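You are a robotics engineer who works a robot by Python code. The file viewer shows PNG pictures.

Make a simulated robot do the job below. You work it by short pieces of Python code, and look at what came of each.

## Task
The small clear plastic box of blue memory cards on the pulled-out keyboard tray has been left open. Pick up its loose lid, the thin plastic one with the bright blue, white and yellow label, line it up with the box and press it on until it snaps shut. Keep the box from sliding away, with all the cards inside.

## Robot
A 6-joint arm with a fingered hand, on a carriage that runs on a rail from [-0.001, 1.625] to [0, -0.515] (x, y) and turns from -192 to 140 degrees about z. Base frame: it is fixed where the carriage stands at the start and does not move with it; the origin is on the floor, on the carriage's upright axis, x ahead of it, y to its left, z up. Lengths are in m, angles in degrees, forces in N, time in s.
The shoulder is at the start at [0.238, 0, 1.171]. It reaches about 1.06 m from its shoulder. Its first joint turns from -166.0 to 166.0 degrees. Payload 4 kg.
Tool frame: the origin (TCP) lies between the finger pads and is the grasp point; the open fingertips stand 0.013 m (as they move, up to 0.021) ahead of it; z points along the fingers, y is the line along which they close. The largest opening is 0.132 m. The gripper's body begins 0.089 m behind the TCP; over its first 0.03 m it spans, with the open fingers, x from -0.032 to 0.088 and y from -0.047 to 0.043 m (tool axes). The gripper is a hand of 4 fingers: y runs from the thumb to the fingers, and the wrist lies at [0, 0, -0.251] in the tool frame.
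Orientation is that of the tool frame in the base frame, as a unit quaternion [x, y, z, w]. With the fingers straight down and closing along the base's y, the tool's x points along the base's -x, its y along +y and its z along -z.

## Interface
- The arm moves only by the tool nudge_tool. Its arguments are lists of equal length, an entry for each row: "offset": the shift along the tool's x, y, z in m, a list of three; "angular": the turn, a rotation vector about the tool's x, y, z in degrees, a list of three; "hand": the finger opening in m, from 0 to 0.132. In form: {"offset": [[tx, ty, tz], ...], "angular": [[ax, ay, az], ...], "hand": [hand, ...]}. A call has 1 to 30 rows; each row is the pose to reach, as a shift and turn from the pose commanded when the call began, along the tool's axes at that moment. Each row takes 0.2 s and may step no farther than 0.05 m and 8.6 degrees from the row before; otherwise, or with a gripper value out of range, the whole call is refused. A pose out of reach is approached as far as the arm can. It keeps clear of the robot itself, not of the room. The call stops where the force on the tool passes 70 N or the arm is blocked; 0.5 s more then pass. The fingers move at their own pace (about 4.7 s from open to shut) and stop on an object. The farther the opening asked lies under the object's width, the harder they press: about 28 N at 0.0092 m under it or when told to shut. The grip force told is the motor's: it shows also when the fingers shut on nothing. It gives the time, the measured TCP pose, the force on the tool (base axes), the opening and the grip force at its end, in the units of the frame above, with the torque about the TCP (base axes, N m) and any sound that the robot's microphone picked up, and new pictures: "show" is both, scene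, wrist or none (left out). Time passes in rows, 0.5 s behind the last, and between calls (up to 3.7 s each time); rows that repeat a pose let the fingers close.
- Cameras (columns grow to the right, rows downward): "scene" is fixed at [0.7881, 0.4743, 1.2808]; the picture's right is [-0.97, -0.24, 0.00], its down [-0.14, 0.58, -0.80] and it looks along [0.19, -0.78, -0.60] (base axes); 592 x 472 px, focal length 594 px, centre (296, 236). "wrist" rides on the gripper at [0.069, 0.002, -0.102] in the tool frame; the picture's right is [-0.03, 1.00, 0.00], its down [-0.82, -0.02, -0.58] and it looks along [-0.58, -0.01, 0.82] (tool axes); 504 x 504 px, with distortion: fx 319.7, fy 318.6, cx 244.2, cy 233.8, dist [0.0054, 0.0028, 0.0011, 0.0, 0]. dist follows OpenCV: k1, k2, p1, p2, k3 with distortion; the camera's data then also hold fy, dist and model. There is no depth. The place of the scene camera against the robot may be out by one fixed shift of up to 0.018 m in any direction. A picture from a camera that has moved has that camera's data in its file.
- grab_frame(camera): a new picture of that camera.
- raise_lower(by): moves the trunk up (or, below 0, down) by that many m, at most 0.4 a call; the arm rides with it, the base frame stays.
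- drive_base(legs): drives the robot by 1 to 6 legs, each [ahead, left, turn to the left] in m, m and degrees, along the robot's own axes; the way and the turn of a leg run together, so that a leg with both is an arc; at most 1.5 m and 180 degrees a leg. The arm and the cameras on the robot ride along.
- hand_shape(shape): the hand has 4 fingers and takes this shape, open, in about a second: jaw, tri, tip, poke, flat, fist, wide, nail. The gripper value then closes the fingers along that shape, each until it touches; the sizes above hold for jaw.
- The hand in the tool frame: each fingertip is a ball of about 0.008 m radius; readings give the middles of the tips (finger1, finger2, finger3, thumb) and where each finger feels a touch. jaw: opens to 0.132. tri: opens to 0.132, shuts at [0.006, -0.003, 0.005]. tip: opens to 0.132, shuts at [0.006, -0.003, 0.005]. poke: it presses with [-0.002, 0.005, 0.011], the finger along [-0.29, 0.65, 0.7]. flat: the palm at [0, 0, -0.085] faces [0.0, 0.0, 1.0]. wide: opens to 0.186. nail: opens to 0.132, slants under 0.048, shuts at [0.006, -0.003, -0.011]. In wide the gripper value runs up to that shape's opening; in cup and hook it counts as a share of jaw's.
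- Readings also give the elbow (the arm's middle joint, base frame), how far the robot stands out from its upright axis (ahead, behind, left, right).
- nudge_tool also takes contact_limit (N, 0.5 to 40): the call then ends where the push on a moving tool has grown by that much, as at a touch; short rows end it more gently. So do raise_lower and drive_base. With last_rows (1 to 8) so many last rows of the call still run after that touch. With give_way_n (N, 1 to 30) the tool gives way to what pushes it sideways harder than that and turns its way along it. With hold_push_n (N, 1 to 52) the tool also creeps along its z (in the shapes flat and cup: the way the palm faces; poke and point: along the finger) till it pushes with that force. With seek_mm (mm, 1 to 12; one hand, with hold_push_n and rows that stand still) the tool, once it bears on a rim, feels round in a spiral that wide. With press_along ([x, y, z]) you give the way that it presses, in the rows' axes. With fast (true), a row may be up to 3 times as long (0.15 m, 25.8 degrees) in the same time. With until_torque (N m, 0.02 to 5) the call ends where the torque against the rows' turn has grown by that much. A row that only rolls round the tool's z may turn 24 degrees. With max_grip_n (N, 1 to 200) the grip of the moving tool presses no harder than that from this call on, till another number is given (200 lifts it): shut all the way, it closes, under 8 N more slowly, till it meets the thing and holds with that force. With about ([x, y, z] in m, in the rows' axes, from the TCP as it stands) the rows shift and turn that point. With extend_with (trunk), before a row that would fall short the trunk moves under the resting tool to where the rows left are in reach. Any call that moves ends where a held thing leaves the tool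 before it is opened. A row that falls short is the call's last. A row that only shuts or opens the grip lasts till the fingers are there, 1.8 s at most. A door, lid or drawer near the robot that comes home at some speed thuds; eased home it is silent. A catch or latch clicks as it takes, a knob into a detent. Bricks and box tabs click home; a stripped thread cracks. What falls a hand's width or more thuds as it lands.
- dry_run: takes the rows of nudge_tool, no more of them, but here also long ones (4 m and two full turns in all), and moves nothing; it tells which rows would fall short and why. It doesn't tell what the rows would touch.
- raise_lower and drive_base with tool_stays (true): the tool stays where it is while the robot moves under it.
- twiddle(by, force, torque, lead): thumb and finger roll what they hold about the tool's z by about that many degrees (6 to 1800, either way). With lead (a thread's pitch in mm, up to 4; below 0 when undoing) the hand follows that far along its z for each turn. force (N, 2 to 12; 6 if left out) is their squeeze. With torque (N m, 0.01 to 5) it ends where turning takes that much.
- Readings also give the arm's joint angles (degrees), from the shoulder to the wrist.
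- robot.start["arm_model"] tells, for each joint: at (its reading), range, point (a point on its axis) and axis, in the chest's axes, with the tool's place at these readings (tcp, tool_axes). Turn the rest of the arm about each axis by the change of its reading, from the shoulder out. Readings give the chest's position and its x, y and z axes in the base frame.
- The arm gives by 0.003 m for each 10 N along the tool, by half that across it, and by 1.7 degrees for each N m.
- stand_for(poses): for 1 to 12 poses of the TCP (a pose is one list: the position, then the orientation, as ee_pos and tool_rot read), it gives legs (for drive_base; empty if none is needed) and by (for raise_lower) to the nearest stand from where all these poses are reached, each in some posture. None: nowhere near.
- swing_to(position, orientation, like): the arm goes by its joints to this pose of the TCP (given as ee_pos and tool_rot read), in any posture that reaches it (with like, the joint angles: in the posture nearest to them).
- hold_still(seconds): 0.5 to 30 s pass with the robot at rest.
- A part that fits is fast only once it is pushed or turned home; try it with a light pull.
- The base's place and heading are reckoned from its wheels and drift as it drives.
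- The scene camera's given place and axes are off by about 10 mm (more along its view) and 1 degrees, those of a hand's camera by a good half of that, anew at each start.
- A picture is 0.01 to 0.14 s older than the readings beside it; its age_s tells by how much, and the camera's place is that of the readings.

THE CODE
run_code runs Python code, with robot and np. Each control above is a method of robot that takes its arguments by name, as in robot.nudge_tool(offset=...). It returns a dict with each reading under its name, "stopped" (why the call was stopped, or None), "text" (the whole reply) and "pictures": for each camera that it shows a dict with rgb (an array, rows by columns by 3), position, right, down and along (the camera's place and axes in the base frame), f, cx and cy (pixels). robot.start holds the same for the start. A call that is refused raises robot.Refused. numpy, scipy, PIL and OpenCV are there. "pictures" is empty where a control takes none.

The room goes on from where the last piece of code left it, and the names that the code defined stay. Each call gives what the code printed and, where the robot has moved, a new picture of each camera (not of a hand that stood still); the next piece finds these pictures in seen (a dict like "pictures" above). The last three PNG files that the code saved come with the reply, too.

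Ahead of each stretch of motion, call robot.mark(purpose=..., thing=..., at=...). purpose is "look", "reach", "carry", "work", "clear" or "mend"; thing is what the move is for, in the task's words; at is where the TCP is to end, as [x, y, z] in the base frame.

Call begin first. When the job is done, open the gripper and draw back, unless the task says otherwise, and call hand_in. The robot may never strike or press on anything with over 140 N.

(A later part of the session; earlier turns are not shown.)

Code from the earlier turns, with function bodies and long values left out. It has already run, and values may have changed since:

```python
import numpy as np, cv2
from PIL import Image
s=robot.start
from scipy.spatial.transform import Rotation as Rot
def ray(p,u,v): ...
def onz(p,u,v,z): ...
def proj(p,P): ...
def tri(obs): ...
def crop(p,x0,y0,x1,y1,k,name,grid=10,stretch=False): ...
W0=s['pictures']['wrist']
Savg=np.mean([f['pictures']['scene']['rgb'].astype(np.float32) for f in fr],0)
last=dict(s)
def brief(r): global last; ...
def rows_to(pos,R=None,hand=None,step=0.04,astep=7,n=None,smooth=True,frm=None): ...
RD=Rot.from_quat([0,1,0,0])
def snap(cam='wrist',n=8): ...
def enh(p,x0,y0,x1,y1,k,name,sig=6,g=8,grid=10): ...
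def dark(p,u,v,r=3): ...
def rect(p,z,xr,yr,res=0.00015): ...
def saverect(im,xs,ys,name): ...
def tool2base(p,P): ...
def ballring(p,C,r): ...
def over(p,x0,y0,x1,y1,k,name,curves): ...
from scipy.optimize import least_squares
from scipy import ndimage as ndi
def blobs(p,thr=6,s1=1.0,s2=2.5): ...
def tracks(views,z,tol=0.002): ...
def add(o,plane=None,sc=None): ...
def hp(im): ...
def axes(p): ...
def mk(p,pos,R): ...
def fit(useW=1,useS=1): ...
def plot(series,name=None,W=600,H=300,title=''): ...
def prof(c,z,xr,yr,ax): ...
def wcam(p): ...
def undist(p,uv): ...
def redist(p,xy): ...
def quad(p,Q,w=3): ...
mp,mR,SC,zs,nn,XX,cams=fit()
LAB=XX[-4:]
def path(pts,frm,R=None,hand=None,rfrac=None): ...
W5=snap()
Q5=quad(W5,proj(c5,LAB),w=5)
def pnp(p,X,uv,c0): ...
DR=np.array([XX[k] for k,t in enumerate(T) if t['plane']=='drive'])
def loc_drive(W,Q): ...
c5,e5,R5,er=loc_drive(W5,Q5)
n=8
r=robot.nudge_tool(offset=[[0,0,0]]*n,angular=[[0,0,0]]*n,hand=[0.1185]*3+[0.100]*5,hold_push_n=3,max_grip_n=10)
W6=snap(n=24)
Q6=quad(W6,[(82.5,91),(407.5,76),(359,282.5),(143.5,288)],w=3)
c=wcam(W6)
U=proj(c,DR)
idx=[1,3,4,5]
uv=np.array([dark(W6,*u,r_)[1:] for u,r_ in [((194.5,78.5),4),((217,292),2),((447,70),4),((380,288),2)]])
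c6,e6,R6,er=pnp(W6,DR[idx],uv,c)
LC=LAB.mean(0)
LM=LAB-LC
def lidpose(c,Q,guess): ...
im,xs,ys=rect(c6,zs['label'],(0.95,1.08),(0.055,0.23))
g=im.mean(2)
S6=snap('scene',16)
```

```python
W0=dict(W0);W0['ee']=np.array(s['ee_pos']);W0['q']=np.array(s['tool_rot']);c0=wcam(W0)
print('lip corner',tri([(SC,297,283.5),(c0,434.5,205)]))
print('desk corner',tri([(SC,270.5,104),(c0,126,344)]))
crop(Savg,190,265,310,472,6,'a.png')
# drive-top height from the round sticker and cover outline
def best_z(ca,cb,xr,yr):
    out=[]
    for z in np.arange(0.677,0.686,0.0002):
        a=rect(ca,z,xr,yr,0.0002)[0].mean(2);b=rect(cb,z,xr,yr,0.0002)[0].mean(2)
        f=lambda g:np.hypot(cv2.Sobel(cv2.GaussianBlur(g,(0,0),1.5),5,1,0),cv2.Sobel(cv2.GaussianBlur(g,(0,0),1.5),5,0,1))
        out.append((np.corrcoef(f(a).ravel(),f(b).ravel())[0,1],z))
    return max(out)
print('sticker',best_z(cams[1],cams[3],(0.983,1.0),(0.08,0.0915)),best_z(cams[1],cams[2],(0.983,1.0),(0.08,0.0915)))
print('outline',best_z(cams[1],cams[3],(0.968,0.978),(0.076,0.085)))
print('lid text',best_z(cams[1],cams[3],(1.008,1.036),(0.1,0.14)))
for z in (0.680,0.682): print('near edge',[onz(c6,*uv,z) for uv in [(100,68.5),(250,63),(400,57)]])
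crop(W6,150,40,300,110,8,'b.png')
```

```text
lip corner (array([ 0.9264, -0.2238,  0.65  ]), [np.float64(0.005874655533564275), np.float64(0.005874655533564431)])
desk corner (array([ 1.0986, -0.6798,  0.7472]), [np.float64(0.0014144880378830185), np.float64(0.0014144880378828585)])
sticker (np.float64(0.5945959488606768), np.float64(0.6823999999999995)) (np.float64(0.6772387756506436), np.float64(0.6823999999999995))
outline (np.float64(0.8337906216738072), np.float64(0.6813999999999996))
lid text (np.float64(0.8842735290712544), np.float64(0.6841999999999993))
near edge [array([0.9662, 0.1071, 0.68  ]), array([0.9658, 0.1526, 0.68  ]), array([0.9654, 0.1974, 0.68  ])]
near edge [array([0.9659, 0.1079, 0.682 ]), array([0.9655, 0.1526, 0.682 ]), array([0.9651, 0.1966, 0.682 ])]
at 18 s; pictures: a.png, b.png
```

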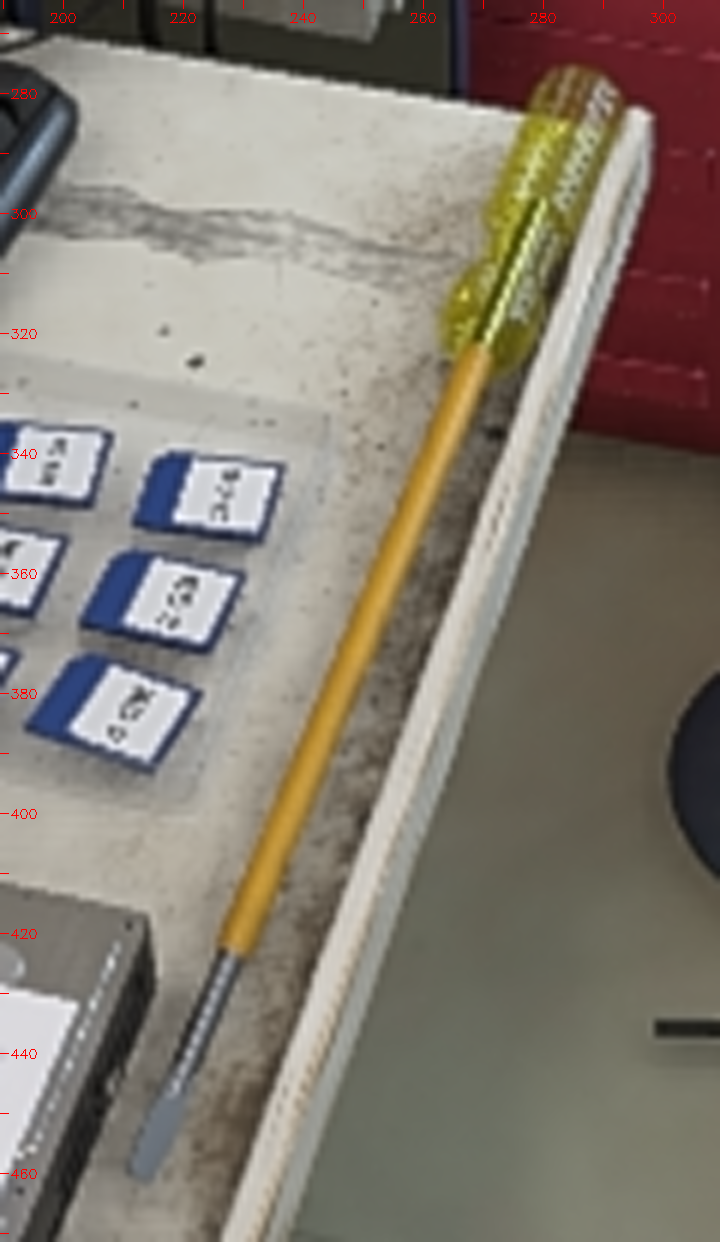

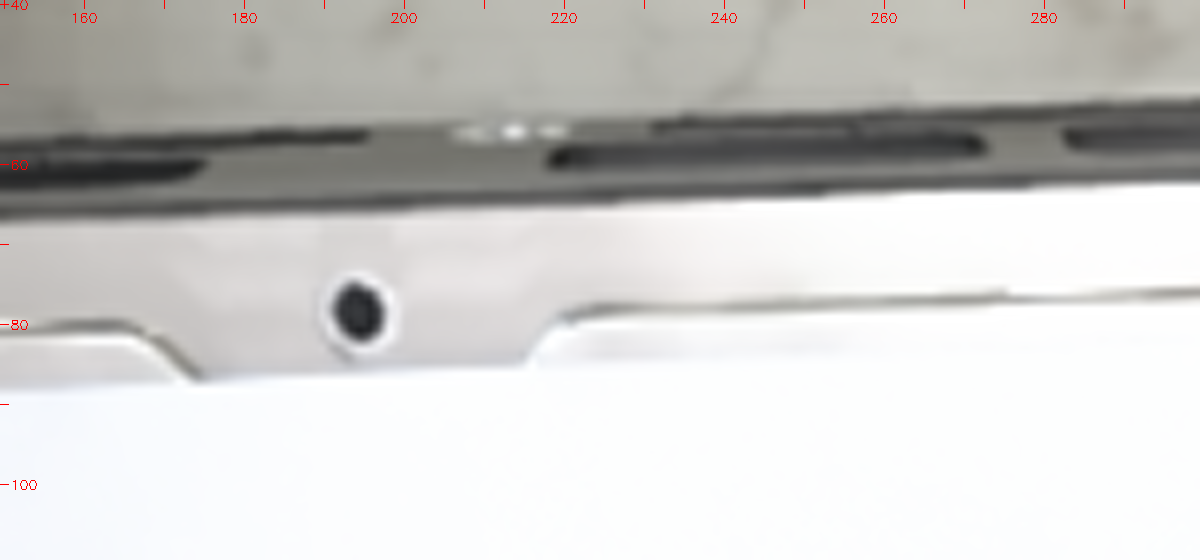

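```python
robot.mark(purpose='mend',thing='loose lid: slide it out over the edge of the drive so it can be pinched',at=[0.980,0.148,0.696])
n=10;t=np.arange(1,n+1)/n;t=t*t*(3-2*t)
r=robot.nudge_tool(offset=[[0.034*a,0,0] for a in t],angular=[[0,0,0]]*n,hand=[0.100]*n,hold_push_n=3);brief(r)
W7=snap(n=16);c7=wcam(W7)
im,xs,ys=rect(c7,zs['label'],(0.915,1.075),(0.055,0.23));saverect(im,xs,ys,'b.png')
```

```text
{'stopped': 'stopped in row 1: the held thing left the tool; the commanded pose is now the measured one', 'clock': 18.7, 'ee_pos': [1.0146, 0.1474, 0.6953], 'tool_rot': [0.0, 1.0, 0.001, 0.0], 'ft_force': [1.0, -1.4, 0.5], 'ft_torque': [0.04, 0.0, 0.0], 'width': 0.1007, 'grasp_force': 0.1}
    fingertips: [[0.0176, 0.0593, 0.0048], [-0.0186, 0.059, 0.0048], [-0.0178, -0.0586, 0.005], [0.0181, -0.0576, 0.0043]]
    touch: [[0.0186, 0.0594, 0.0129], -, -, -]
    joint angles: [-12.0, 55.0, 0.0, 67.1, 0.1, 57.8, -78.1]
    joints allow a turn about the tool's z of: [250.0, -90.0]
    trunk travel left (down, up): [-0.217, 0.411]
    chest position: [0.3197, -0.0014, 0.9029]
    stopped in row 1: the held thing left the tool; the commanded pose is now the measured one
at 19 s; pictures: scene, wrist, b.png
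```

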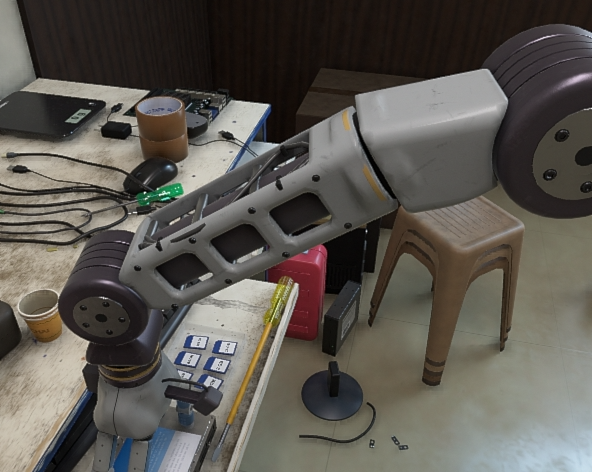

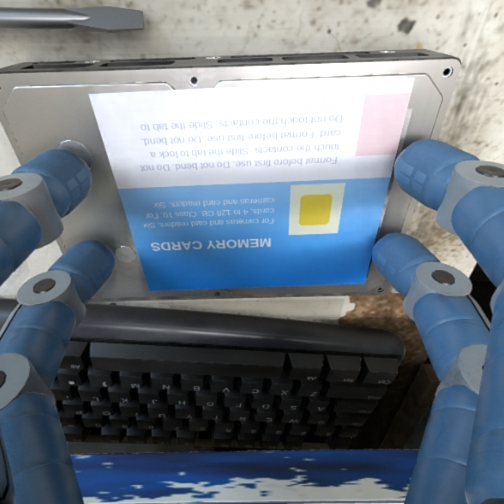

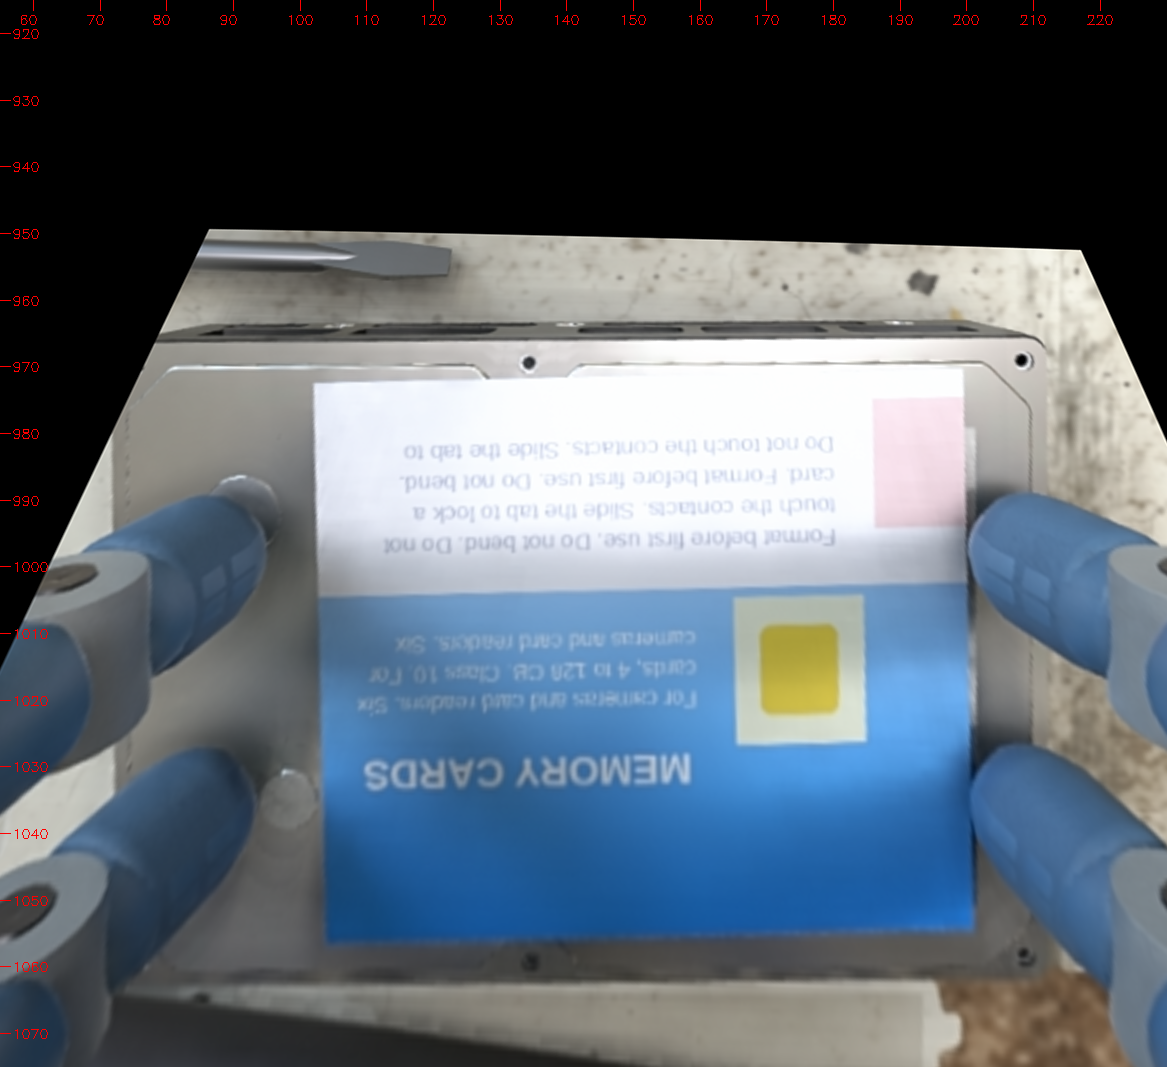

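```python
robot.mark(purpose='mend',thing='loose lid: slide it out over the edge of the drive so it can be pinched',at=[0.994,0.152,0.696])
def here(): return (np.array(last['ee_pos']),Rot.from_quat(last['tool_rot']))
pts=[[1.0146,.1474,.699],[1.017,.1484,.702],[1.022,.150,.703],[1.026,.1515,.703],[1.028,.152,.702],[1.028,.152,.701],[1.028,.152,.7]]
r=robot.nudge_tool(**path(pts,here(),None,[0.100,0.1,0.08,0.08,0.08,0.08,0.08]));brief(r)
```

```text
{'stopped': None, 'clock': 20.6, 'ee_pos': [1.0267, 0.1517, 0.6996], 'tool_rot': [0.0, 1.0, 0.0, 0.0], 'ft_force': [-0.6, -0.1, 0.8], 'ft_torque': [-0.03, -0.02, -0.02], 'width': 0.0787, 'grasp_force': 0.0}
    fingertips: [[0.018, 0.0469, 0.0055], [-0.0183, 0.0473, 0.0051], [-0.0181, -0.047, 0.0053], [0.0181, -0.048, 0.0047]]
    joint angles: [-12.1, 56.8, 0.0, 62.6, 0.0, 60.6, -77.9]
    joints allow a turn about the tool's z of: [250.0, -90.0]
    trunk travel left (down, up): [-0.217, 0.411]
    chest position: [0.3198, -0.0014, 0.9029]
at 21 s; pictures: scene, wrist
```

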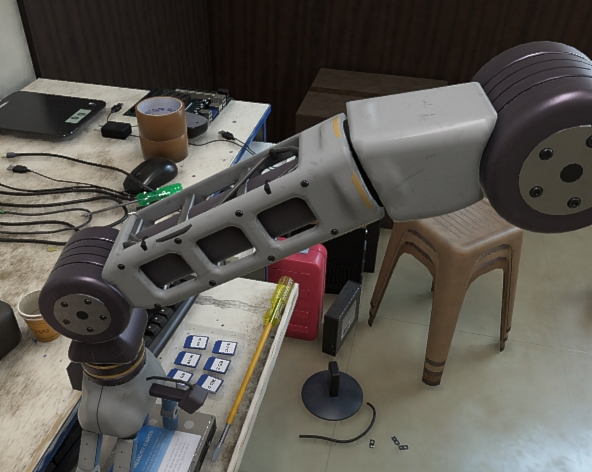

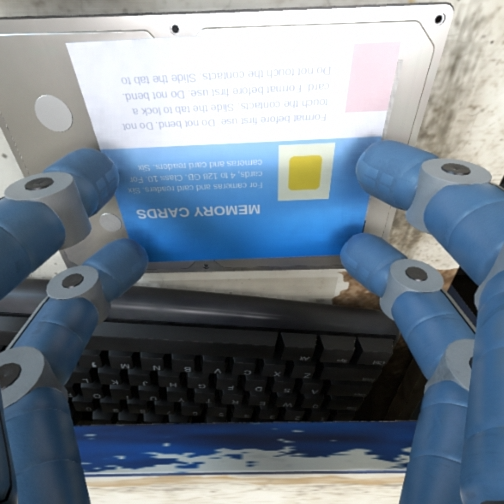

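```python
n=10;t=np.arange(1,n+1)/n;t=np.r_[np.zeros(5),t*t*(3-2*t)];n=len(t)
r=robot.nudge_tool(offset=[[0.033*a,0,0] for a in t],angular=[[0,0,0]]*n,hand=[0.08]*n,hold_push_n=3);brief(r)
W7=snap(n=16);c7=wcam(W7)
im,xs,ys=rect(c7,zs['label'],(0.915,1.075),(0.055,0.23));saverect(im,xs,ys,'b.png')
```

```text
{'stopped': None, 'clock': 24.1, 'ee_pos': [0.9953, 0.1524, 0.6976], 'tool_rot': [0.0, 1.0, 0.0, 0.001], 'ft_force': [0.8, 0.2, 2.7], 'ft_torque': [0.01, 0.0, 0.01], 'width': 0.0807, 'grasp_force': 0.0}
    fingertips: [[0.018, 0.0479, 0.0052], [-0.0182, 0.0484, 0.0051], [-0.0184, -0.048, 0.0053], [0.0181, -0.048, 0.0047]]
    touch: [[0.0194, 0.0499, 0.0153], -, [-0.0183, -0.0501, 0.0147], -]
    joint angles: [-12.7, 52.4, 0.0, 72.4, 0.0, 55.1, -77.2]
    joints allow a turn about the tool's z of: [250.0, -90.0]
    trunk travel left (down, up): [-0.217, 0.411]
    chest position: [0.3197, -0.0014, 0.9029]
at 24 s; pictures: scene, wrist, b.png
```

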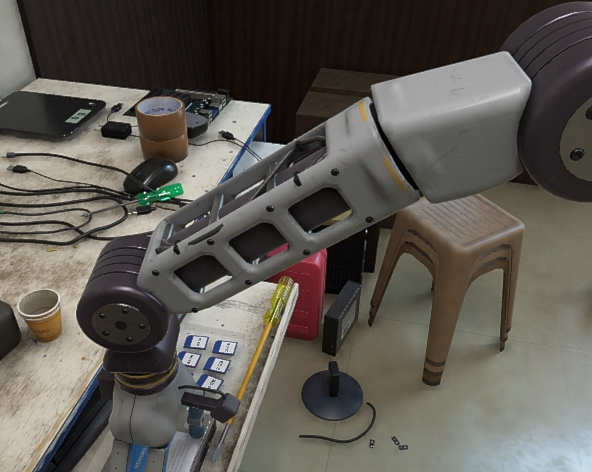

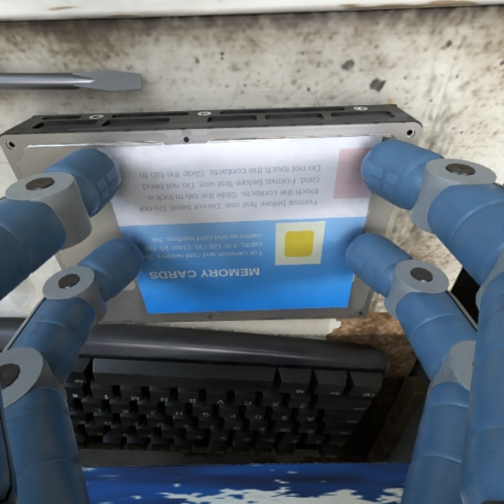

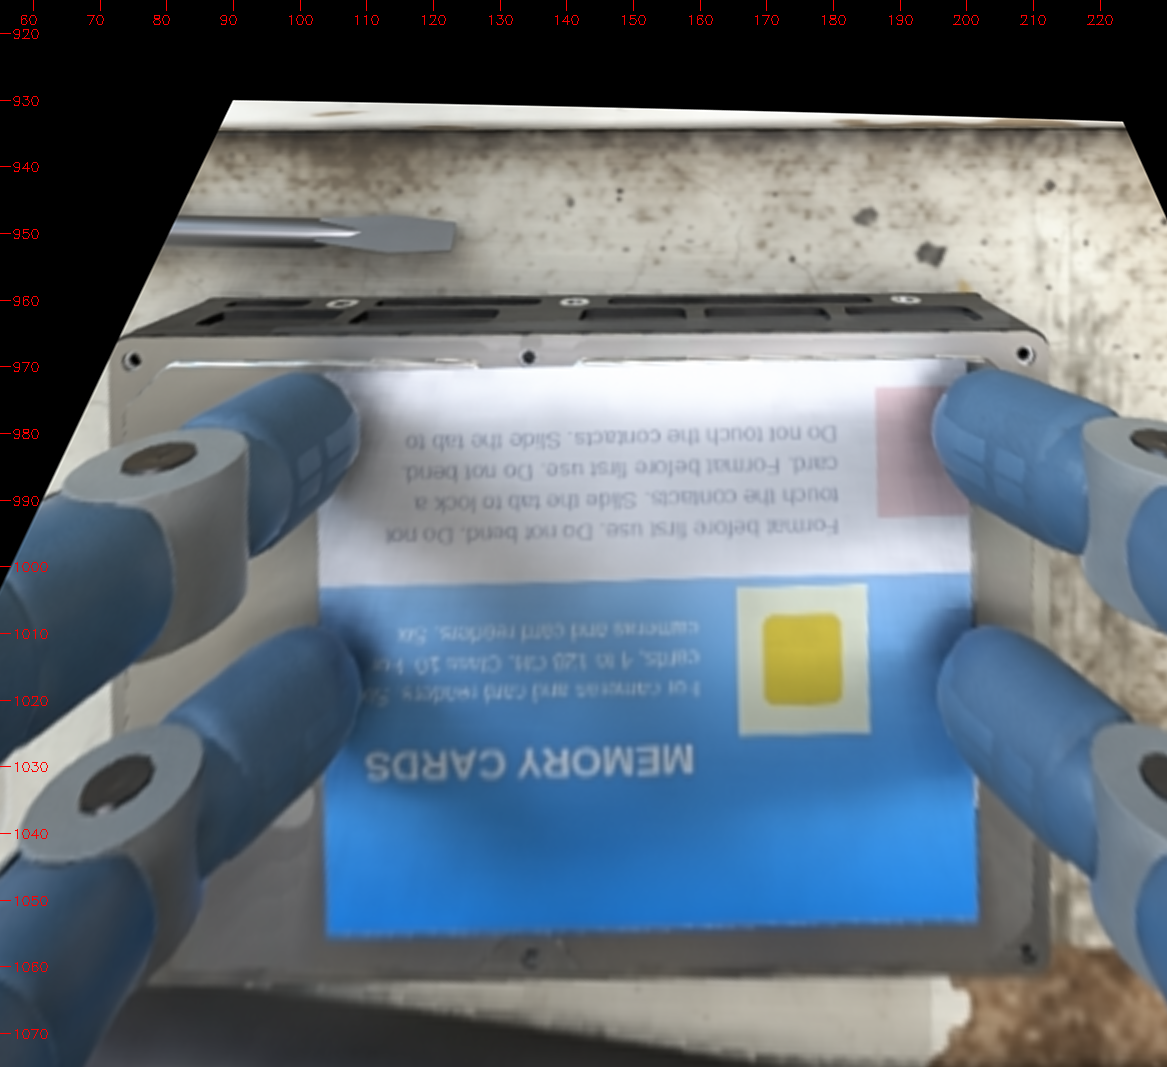

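```python
def loc2(W,idx=(0,1,2,3,4,5)):
    c=wcam(W)
    for it in range(2):
        U=proj(c,DR[list(idx)]);uv=np.array([dark(W,*u,(6 if it==0 else 4) if u[1]<200 else 3)[1:] for u in U])
        c,e,R,er=pnp(W,DR[list(idx)],uv,c)
    return c,e,R,er
robot.mark(purpose='mend',thing='loose lid: grip it anew by its ends',at=[1.0125,0.153,0.695])
pts=[[0.9953,.1524,.701],[0.998,.1525,.7035],[1.003,.1526,.7045],[1.008,.1528,.7045],[1.0115,.153,.7035],[1.0125,.153,.7025],[1.0125,.153,.7015],[1.0125,.153,.7005]]
r=robot.nudge_tool(**path(pts,here(),None,[0.08]+[0.111]*7));brief(r)
W8=snap(n=16);c8=wcam(W8)
im,xs,ys=rect(c8,zs['label'],(0.935,1.075),(0.055,0.23));saverect(im,xs,ys,'b.png')
```

```text
{'stopped': None, 'clock': 25.8, 'ee_pos': [1.0132, 0.153, 0.6993], 'tool_rot': [0.0, 1.0, 0.0, 0.0], 'ft_force': [0.1, 0.3, -0.2], 'ft_torque': [0.02, 0.02, 0.0], 'width': 0.1107, 'grasp_force': 0.1}
    fingertips: [[0.0187, 0.0631, 0.0064], [-0.0181, 0.0627, 0.0045], [-0.018, -0.0632, 0.0056], [0.0176, -0.0641, 0.0052]]
    joint angles: [-12.5, 54.7, 0.0, 67.2, 0.0, 58.0, -77.5]
    joints allow a turn about the tool's z of: [250.0, -90.0]
    trunk travel left (down, up): [-0.217, 0.411]
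    chest position: [0.3198, -0.0014, 0.9029]
at 26 s; pictures: scene, wrist, b.png
```

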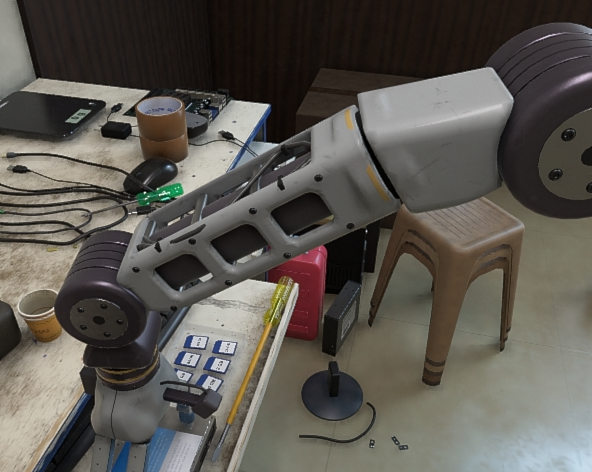

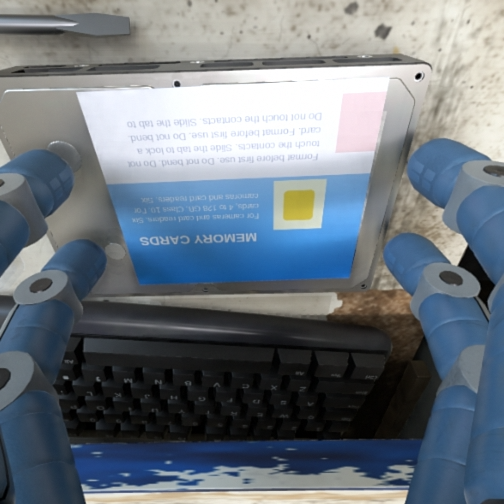

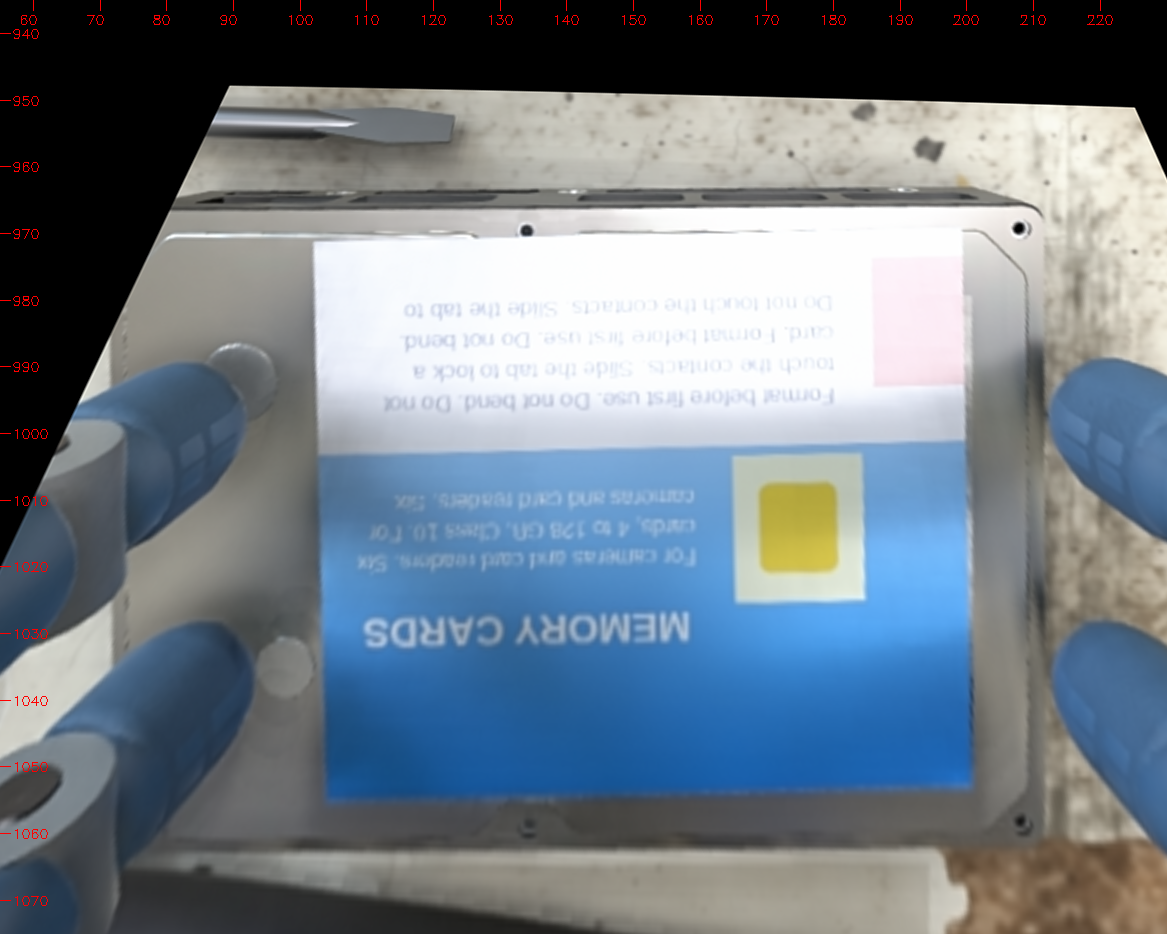

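```python
Rz=Rot.from_euler('z',1.2,degrees=True)*RD
p0=here()[0];tg=np.array([1.0123,0.1514,0.6993])
r=robot.nudge_tool(**path([p0+(tg-p0)*a for a in (.5,1,1)],here(),Rz,0.098,[.5,1,1]),max_grip_n=6);brief(r)
n=10
r=robot.nudge_tool(offset=[[0,0,0]]*n,angular=[[0,0,0]]*n,hand=[0.098]*5+[0.070]*5,hold_push_n=3,max_grip_n=6);brief(r)
W9=snap(n=16);c9=wcam(W9)
im,xs,ys=rect(c9,zs['label'],(0.935,1.075),(0.055,0.23));saverect(im,xs,ys,'b.png')
```

```text
{'stopped': None, 'clock': 26.9, 'ee_pos': [1.0114, 0.152, 0.6979], 'tool_rot': [-0.009, 1.0, 0.0, 0.0], 'ft_force': [0.6, -0.4, 0.4], 'ft_torque': [0.02, 0.01, -0.04], 'width': 0.0966, 'grasp_force': 0.0}
    fingertips: [[0.0185, 0.0545, 0.005], [-0.0182, 0.0537, 0.0045], [-0.0178, -0.0543, 0.0054], [0.0176, -0.0571, 0.005]]
    joint angles: [-12.4, 54.6, 0.0, 67.6, 0.0, 57.8, -78.6]
    joints allow a turn about the tool's z of: [250.0, -90.0]
    trunk travel left (down, up): [-0.217, 0.411]
    chest position: [0.3198, -0.0014, 0.9029]
{'stopped': None, 'clock': 29.6, 'ee_pos': [1.0126, 0.1513, 0.696], 'tool_rot': [-0.009, 1.0, 0.001, 0.001], 'ft_force': [-0.5, 0.2, 2.5], 'ft_torque': [0.04, 0.02, 0.01], 'width': 0.0903, 'grasp_force': 6.0}
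    mean force: [-0.17, 0.14, 2.33]
    fingertips: [[0.0175, 0.0529, 0.0062], [-0.0179, 0.0523, 0.0055], [-0.0172, -0.0545, 0.0056], [0.0185, -0.0515, 0.006]]
    touch: [[0.0175, 0.0547, 0.0142], [-0.019, 0.0551, 0.0143], [-0.0166, -0.0565, 0.0142], [0.0183, -0.0546, 0.0137]]
    joint angles: [-12.3, 54.8, 0.0, 67.6, 0.1, 57.5, -78.7]
    joints allow a turn about the tool's z of: [250.0, -90.0]
    trunk travel left (down, up): [-0.217, 0.411]
    chest position: [0.3197, -0.0014, 0.9029]
at 30 s; pictures: scene, wrist, b.png
```

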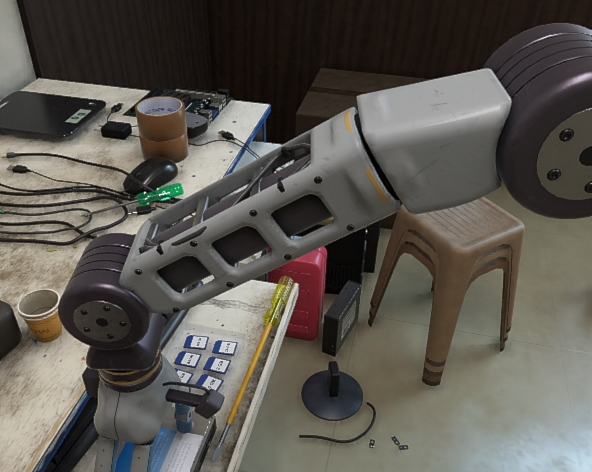

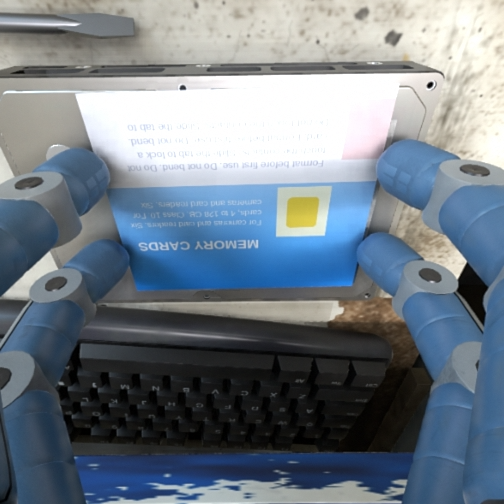

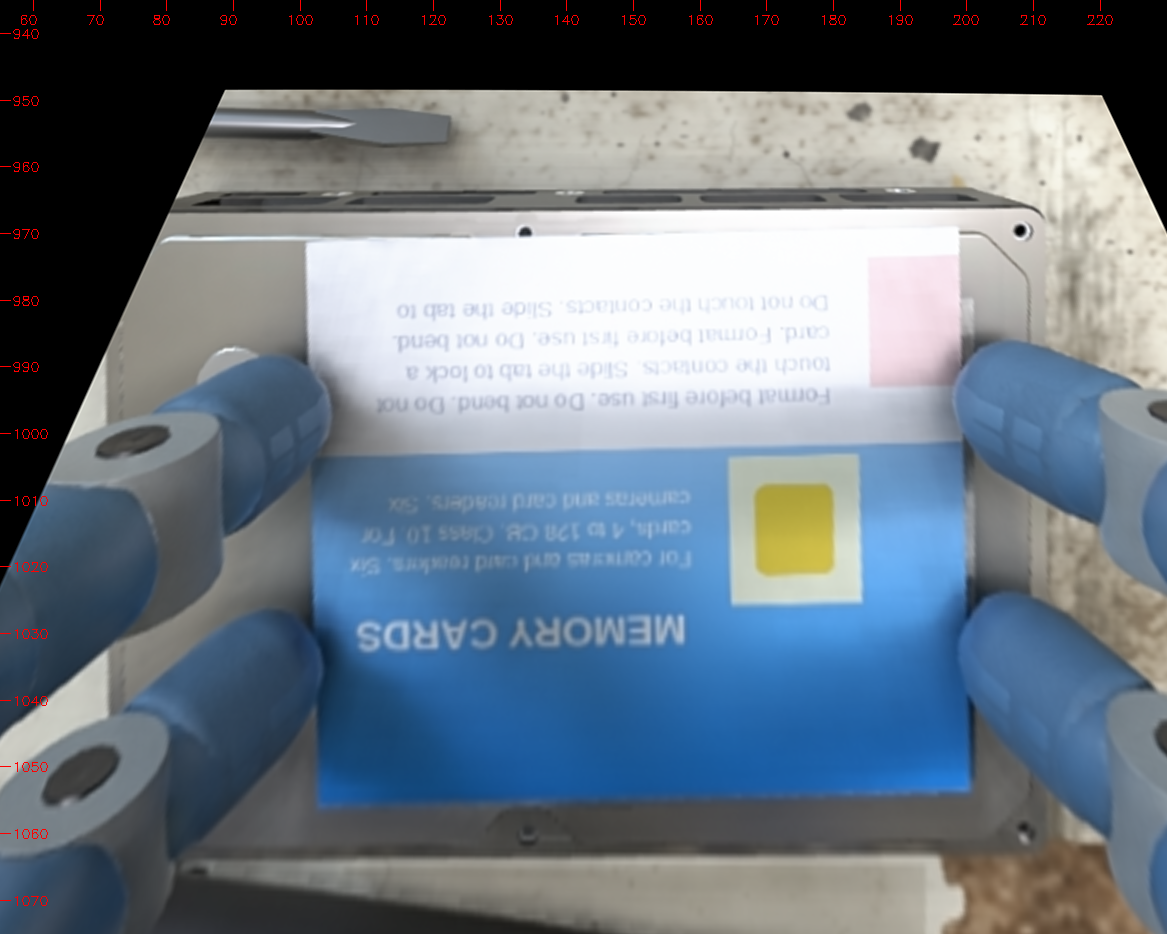

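```python
robot.mark(purpose='carry',thing='loose lid, to the box of memory cards',at=[1.018,-0.024,0.69])
dz=[0.002,0.005,0.010,0.015,0.018];n=len(dz)
r=robot.nudge_tool(offset=[[0,0,-a] for a in dz],angular=[[0,0,0]]*n,hand=[0.070]*n);brief(r)
W10=snap(n=16);c10=wcam(W10)
crop(W10,0,0,504,400,2.4,'a.png',grid=20)
```

```text
{'stopped': None, 'clock': 30.9, 'ee_pos': [1.0124, 0.1513, 0.7103], 'tool_rot': [-0.009, 1.0, 0.0, 0.001], 'ft_force': [0.1, 0.3, 0.4], 'ft_torque': [0.0, 0.0, -0.01], 'width': 0.0904, 'grasp_force': 6.4}
    fingertips: [[0.0175, 0.0529, 0.0062], [-0.0178, 0.0536, 0.0058], [-0.0172, -0.0545, 0.0056], [0.0185, -0.0515, 0.006]]
    touch: [[0.0186, 0.0547, 0.0141], [-0.0188, 0.0556, 0.0141], [-0.0166, -0.0557, 0.014], [0.0184, -0.0561, 0.0141]]
    joint angles: [-12.4, 53.7, 0.0, 67.5, 0.0, 58.8, -78.6]
    joints allow a turn about the tool's z of: [250.0, -90.0]
    trunk travel left (down, up): [-0.217, 0.411]
    chest position: [0.3198, -0.0014, 0.9029]
at 31 s; pictures: scene, wrist, a.png
```

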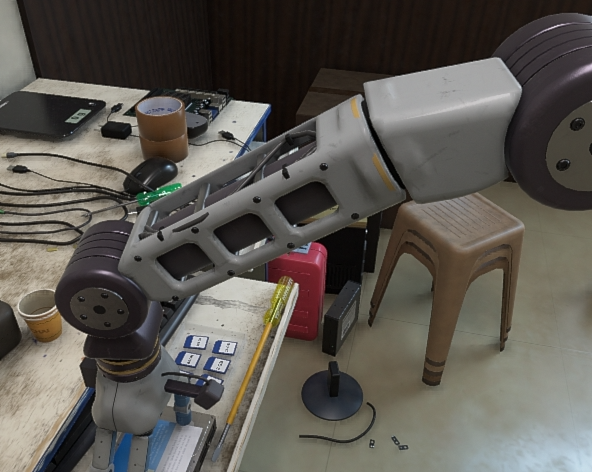

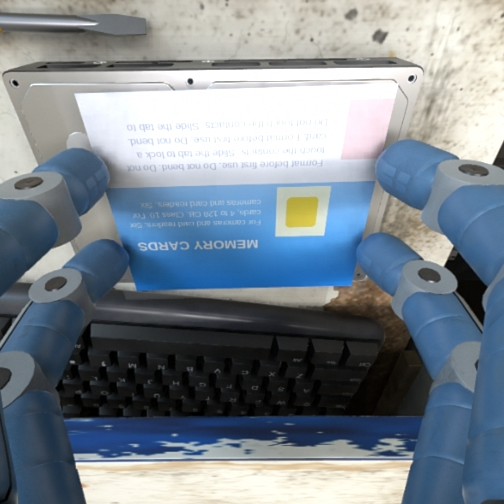

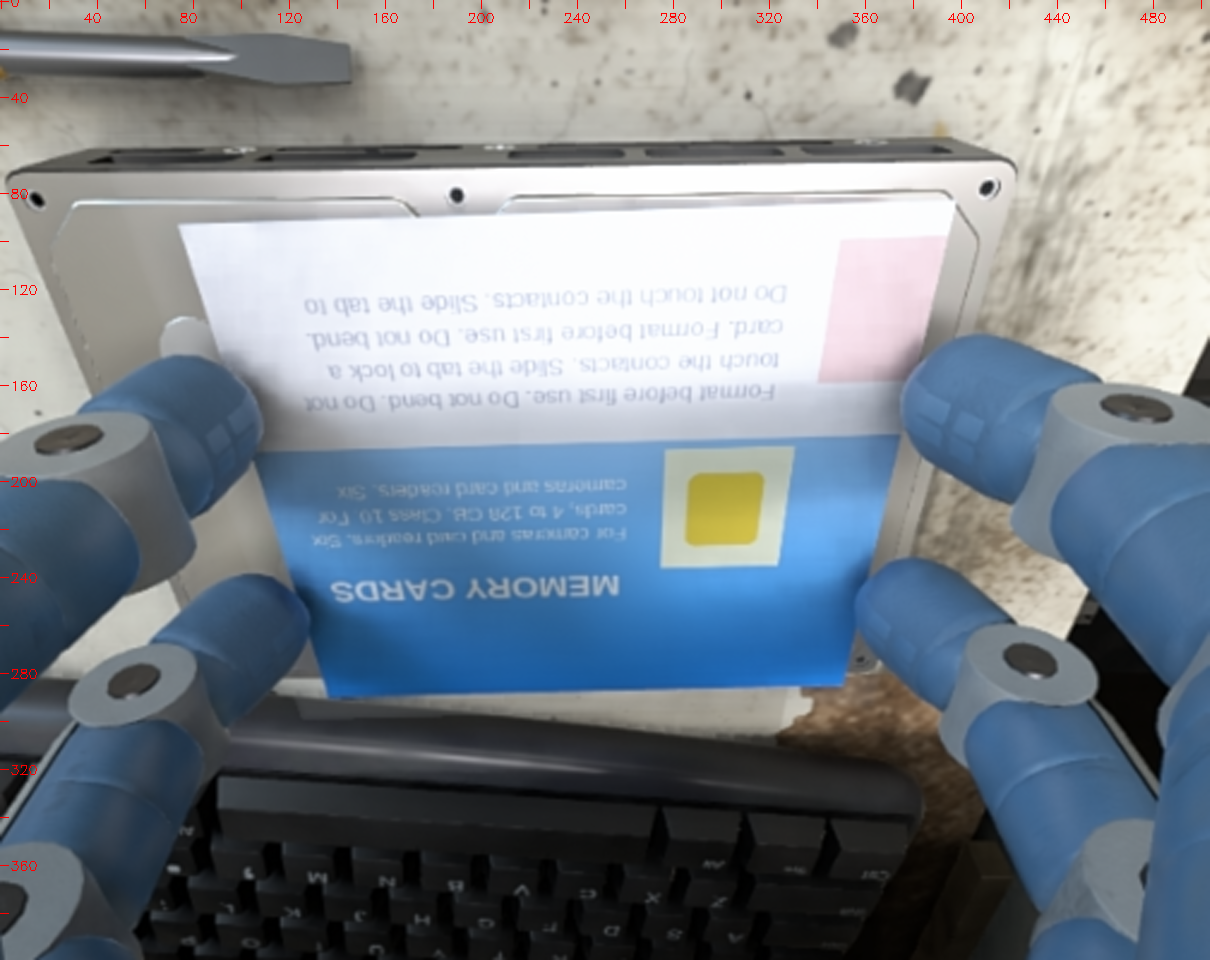

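```python
LM=np.array([[-1,-1,0],[-1,1,0],[1,1,0],[1,-1,0]])*[0.0847/2,0.0977/2,0]
Q10=quad(W10,[(74,93),(397,83),(351.5,285),(136,290.5)],w=3);print(Q10)
lp=lidpose(c10,Q10,[1.012,.151,.7]);print(lp)
R10=Rot.from_quat(W10['q']);lid_t=R10.inv().apply(lp[0]-W10['ee']);lid_R=R10.inv()*Rot.from_rotvec(lp[1],degrees=True);print(lid_t)
z=0.674
def peak(c,xr,yr,ax,sgn=1,sm=5):
    x,g=prof(c,z,xr,yr,ax);g=ndi.gaussian_filter1d(g,sm)-ndi.gaussian_filter1d(g,20);return round(x[(sgn*g).argmax()]*1000,1)
for c in cams[:2]:
    print('-y',[peak(c,(x,x+.015),(-.081,-.075),'y') for x in np.arange(.98,1.05,.015)])
    print('+y',[peak(c,(x,x+.015),(.028,.0315),'y') for x in np.arange(.98,1.05,.015)])
    print('far',[peak(c,(1.063,1.068),(y,y+.015),'x') for y in np.arange(-.07,.015,.015)])
    print('near dark',[peak(c,(.971,.975),(y,y+.015),'x',-1,3) for y in np.arange(-.07,.015,.015)])
P=[plot([prof(c,z,(0.985,1.05),(-0.088,-0.070),'y') for c in cams[:2]],title='-y'),
plot([prof(c,z,(0.985,1.05),(0.022,0.040),'y') for c in cams[:3]],title='+y'),
plot([prof(c,z,(0.960,0.977),(-0.075,-0.05),'x') for c in cams[:2]]+[prof(c,z,(0.960,0.977),(0,0.025),'x') for c in cams[:2]],title='near'),
plot([prof(c,z,(1.052,1.071),(-0.03,0.02),'x') for c in cams[:2]],title='far')]
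Image.fromarray(np.vstack([np.hstack(P[:2]),np.hstack(P[2:])])).save('a.png')
print([c['position'] for c in cams])
im,xs,ys=rect(c10,lp[0][2],(0.95,1.08),(0.07,0.23));g=im.mean(2)
saverect(128+(g-cv2.GaussianBlur(g,(0,0),10))*20,xs,ys,'b.png')
```

```text
[[ 73.7388  92.9872]
 [398.3124  82.6069]
 [350.5859 285.1198]
 [136.4024 290.0421]]
(array([1.0122, 0.1505, 0.6986]), array([-0.3082,  0.1747,  1.2503]), np.float64(0.2098562404590325))
[ 0.0003 -0.0008  0.0117]
-y [np.float64(-77.8), np.float64(-77.7), np.float64(-78.0), np.float64(-77.9), np.float64(-77.9)]
+y [np.float64(29.7), np.float64(30.0), np.float64(30.0), np.float64(29.9), np.float64(29.9)]
far [np.float64(1066.1), np.float64(1066.1), np.float64(1066.3), np.float64(1066.0), np.float64(1066.0), np.float64(1065.9)]
near dark [np.float64(973.1), np.float64(973.2), np.float64(973.2), np.float64(973.2), np.float64(973.1), np.float64(973.1)]
-y [np.float64(-80.1), np.float64(-79.8), np.float64(-80.3), np.float64(-80.2), np.float64(-79.7)]
+y [np.float64(30.4), np.float64(30.3), np.float64(30.4), np.float64(30.2), np.float64(30.4)]
far [np.float64(1063.0), np.float64(1065.8), np.float64(1066.1), np.float64(1066.0), np.float64(1065.9), np.float64(1066.0)]
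near dark [np.float64(972.9), np.float64(973.6), np.float64(973.5), np.float64(975.0), np.float64(973.3), np.float64(975.0)]
[array([ 0.9561, -0.057 ,  0.8709]), array([0.9422, 0.0368, 0.8613]), array([0.943 , 0.1416, 0.8584]), array([0.9516, 0.1453, 0.7982])]
at 31 s; pictures: a.png, b.png
```

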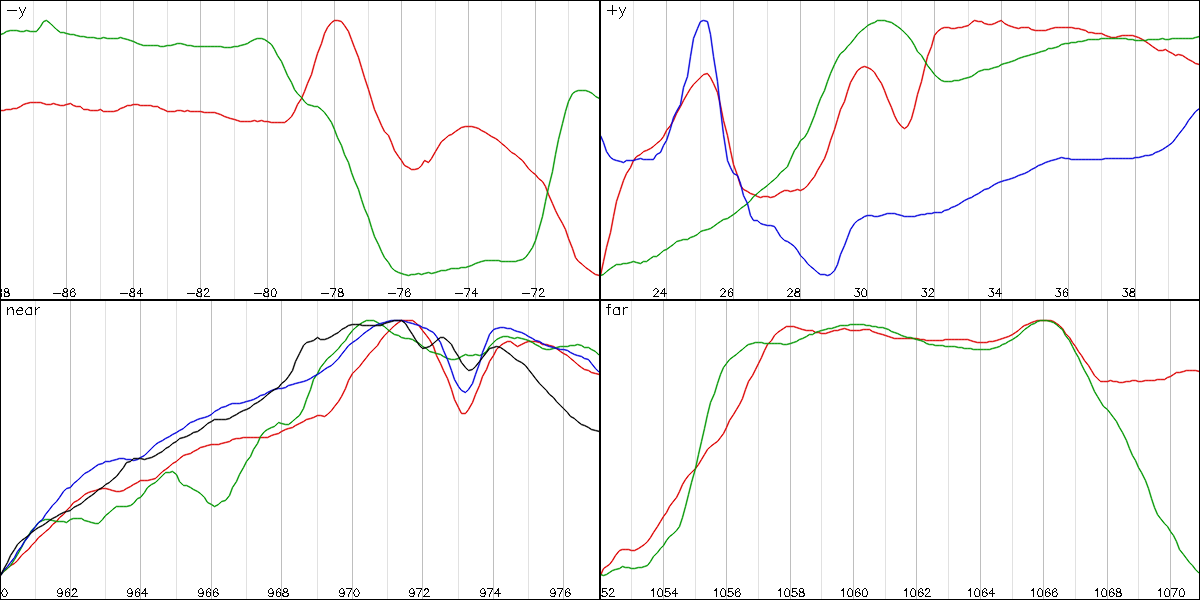

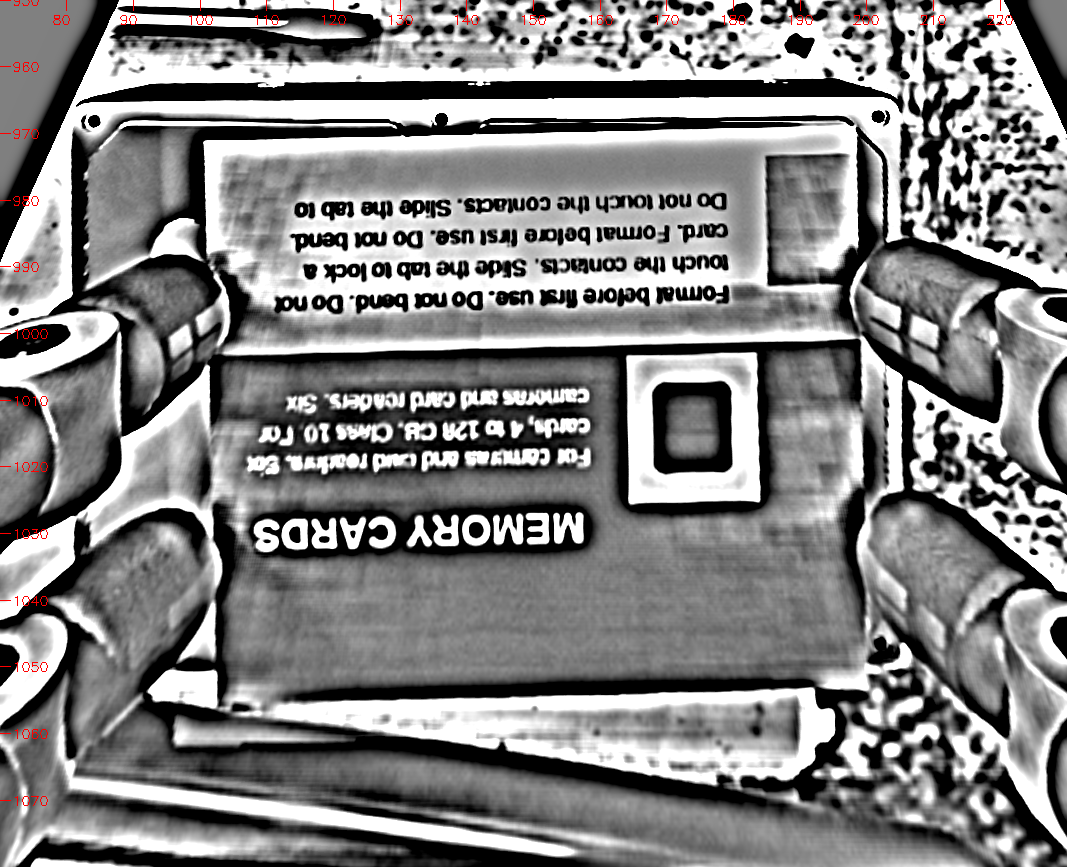

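```python
BOX=np.array([1.01885,-0.02385,0.675])
robot.mark(purpose='carry',thing='loose lid, to the box of memory cards',at=[1.019,-0.023,0.689])
p0=here()[0];tg=np.array([1.0191,-0.0231,0.6985]);n=14
t=np.arange(1,n+1)/n;sm=lambda a:a*a*(3-2*a);a=sm(np.clip(t/0.92,0,1))
pts=[[p0[0]+(tg[0]-p0[0])*k,p0[1]+(tg[1]-p0[1])*k,p0[2]+0.005*np.sin(np.pi*u)+(tg[2]-p0[2])*sm(np.clip((u-.6)/.4,0,1))] for k,u in zip(a,t)]
Rt=Rot.from_euler('z',-0.2,degrees=True)*RD
r=robot.nudge_tool(**path(pts,here(),Rt,0.07,a));brief(r)
W11=snap(n=16);c11=wcam(W11)
crop(W11,0,0,504,400,2.4,'a.png',grid=20)
im,xs,ys=rect(c11,0.675,(0.945,1.085),(-0.11,0.06));saverect((im-120)*2.2,xs,ys,'b.png')
```

```text
{'stopped': None, 'clock': 33.9, 'ee_pos': [1.0199, -0.0245, 0.7003], 'tool_rot': [0.0, 1.0, 0.002, 0.0], 'ft_force': [-0.1, -0.5, 0.6], 'ft_torque': [-0.01, -0.01, 0.03], 'width': 0.0904, 'grasp_force': 6.1}
    fingertips: [[0.0183, 0.0516, 0.0061], [-0.0178, 0.0536, 0.0058], [-0.0172, -0.0545, 0.0056], [0.0185, -0.0515, 0.006]]
    touch: [[0.0177, 0.0547, 0.0141], [-0.019, 0.0551, 0.015], [-0.0172, -0.0569, 0.0144], [0.0191, -0.0556, 0.0129]]
    joint angles: [2.0, 53.3, 0.0, 69.8, 0.2, 56.9, -92.2]
    joints allow a turn about the tool's z of: [260.0, -80.0]
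    trunk travel left (down, up): [-0.217, 0.411]
    chest position: [0.3198, -0.0014, 0.9029]
at 34 s; pictures: scene, wrist, a.png, b.png
```

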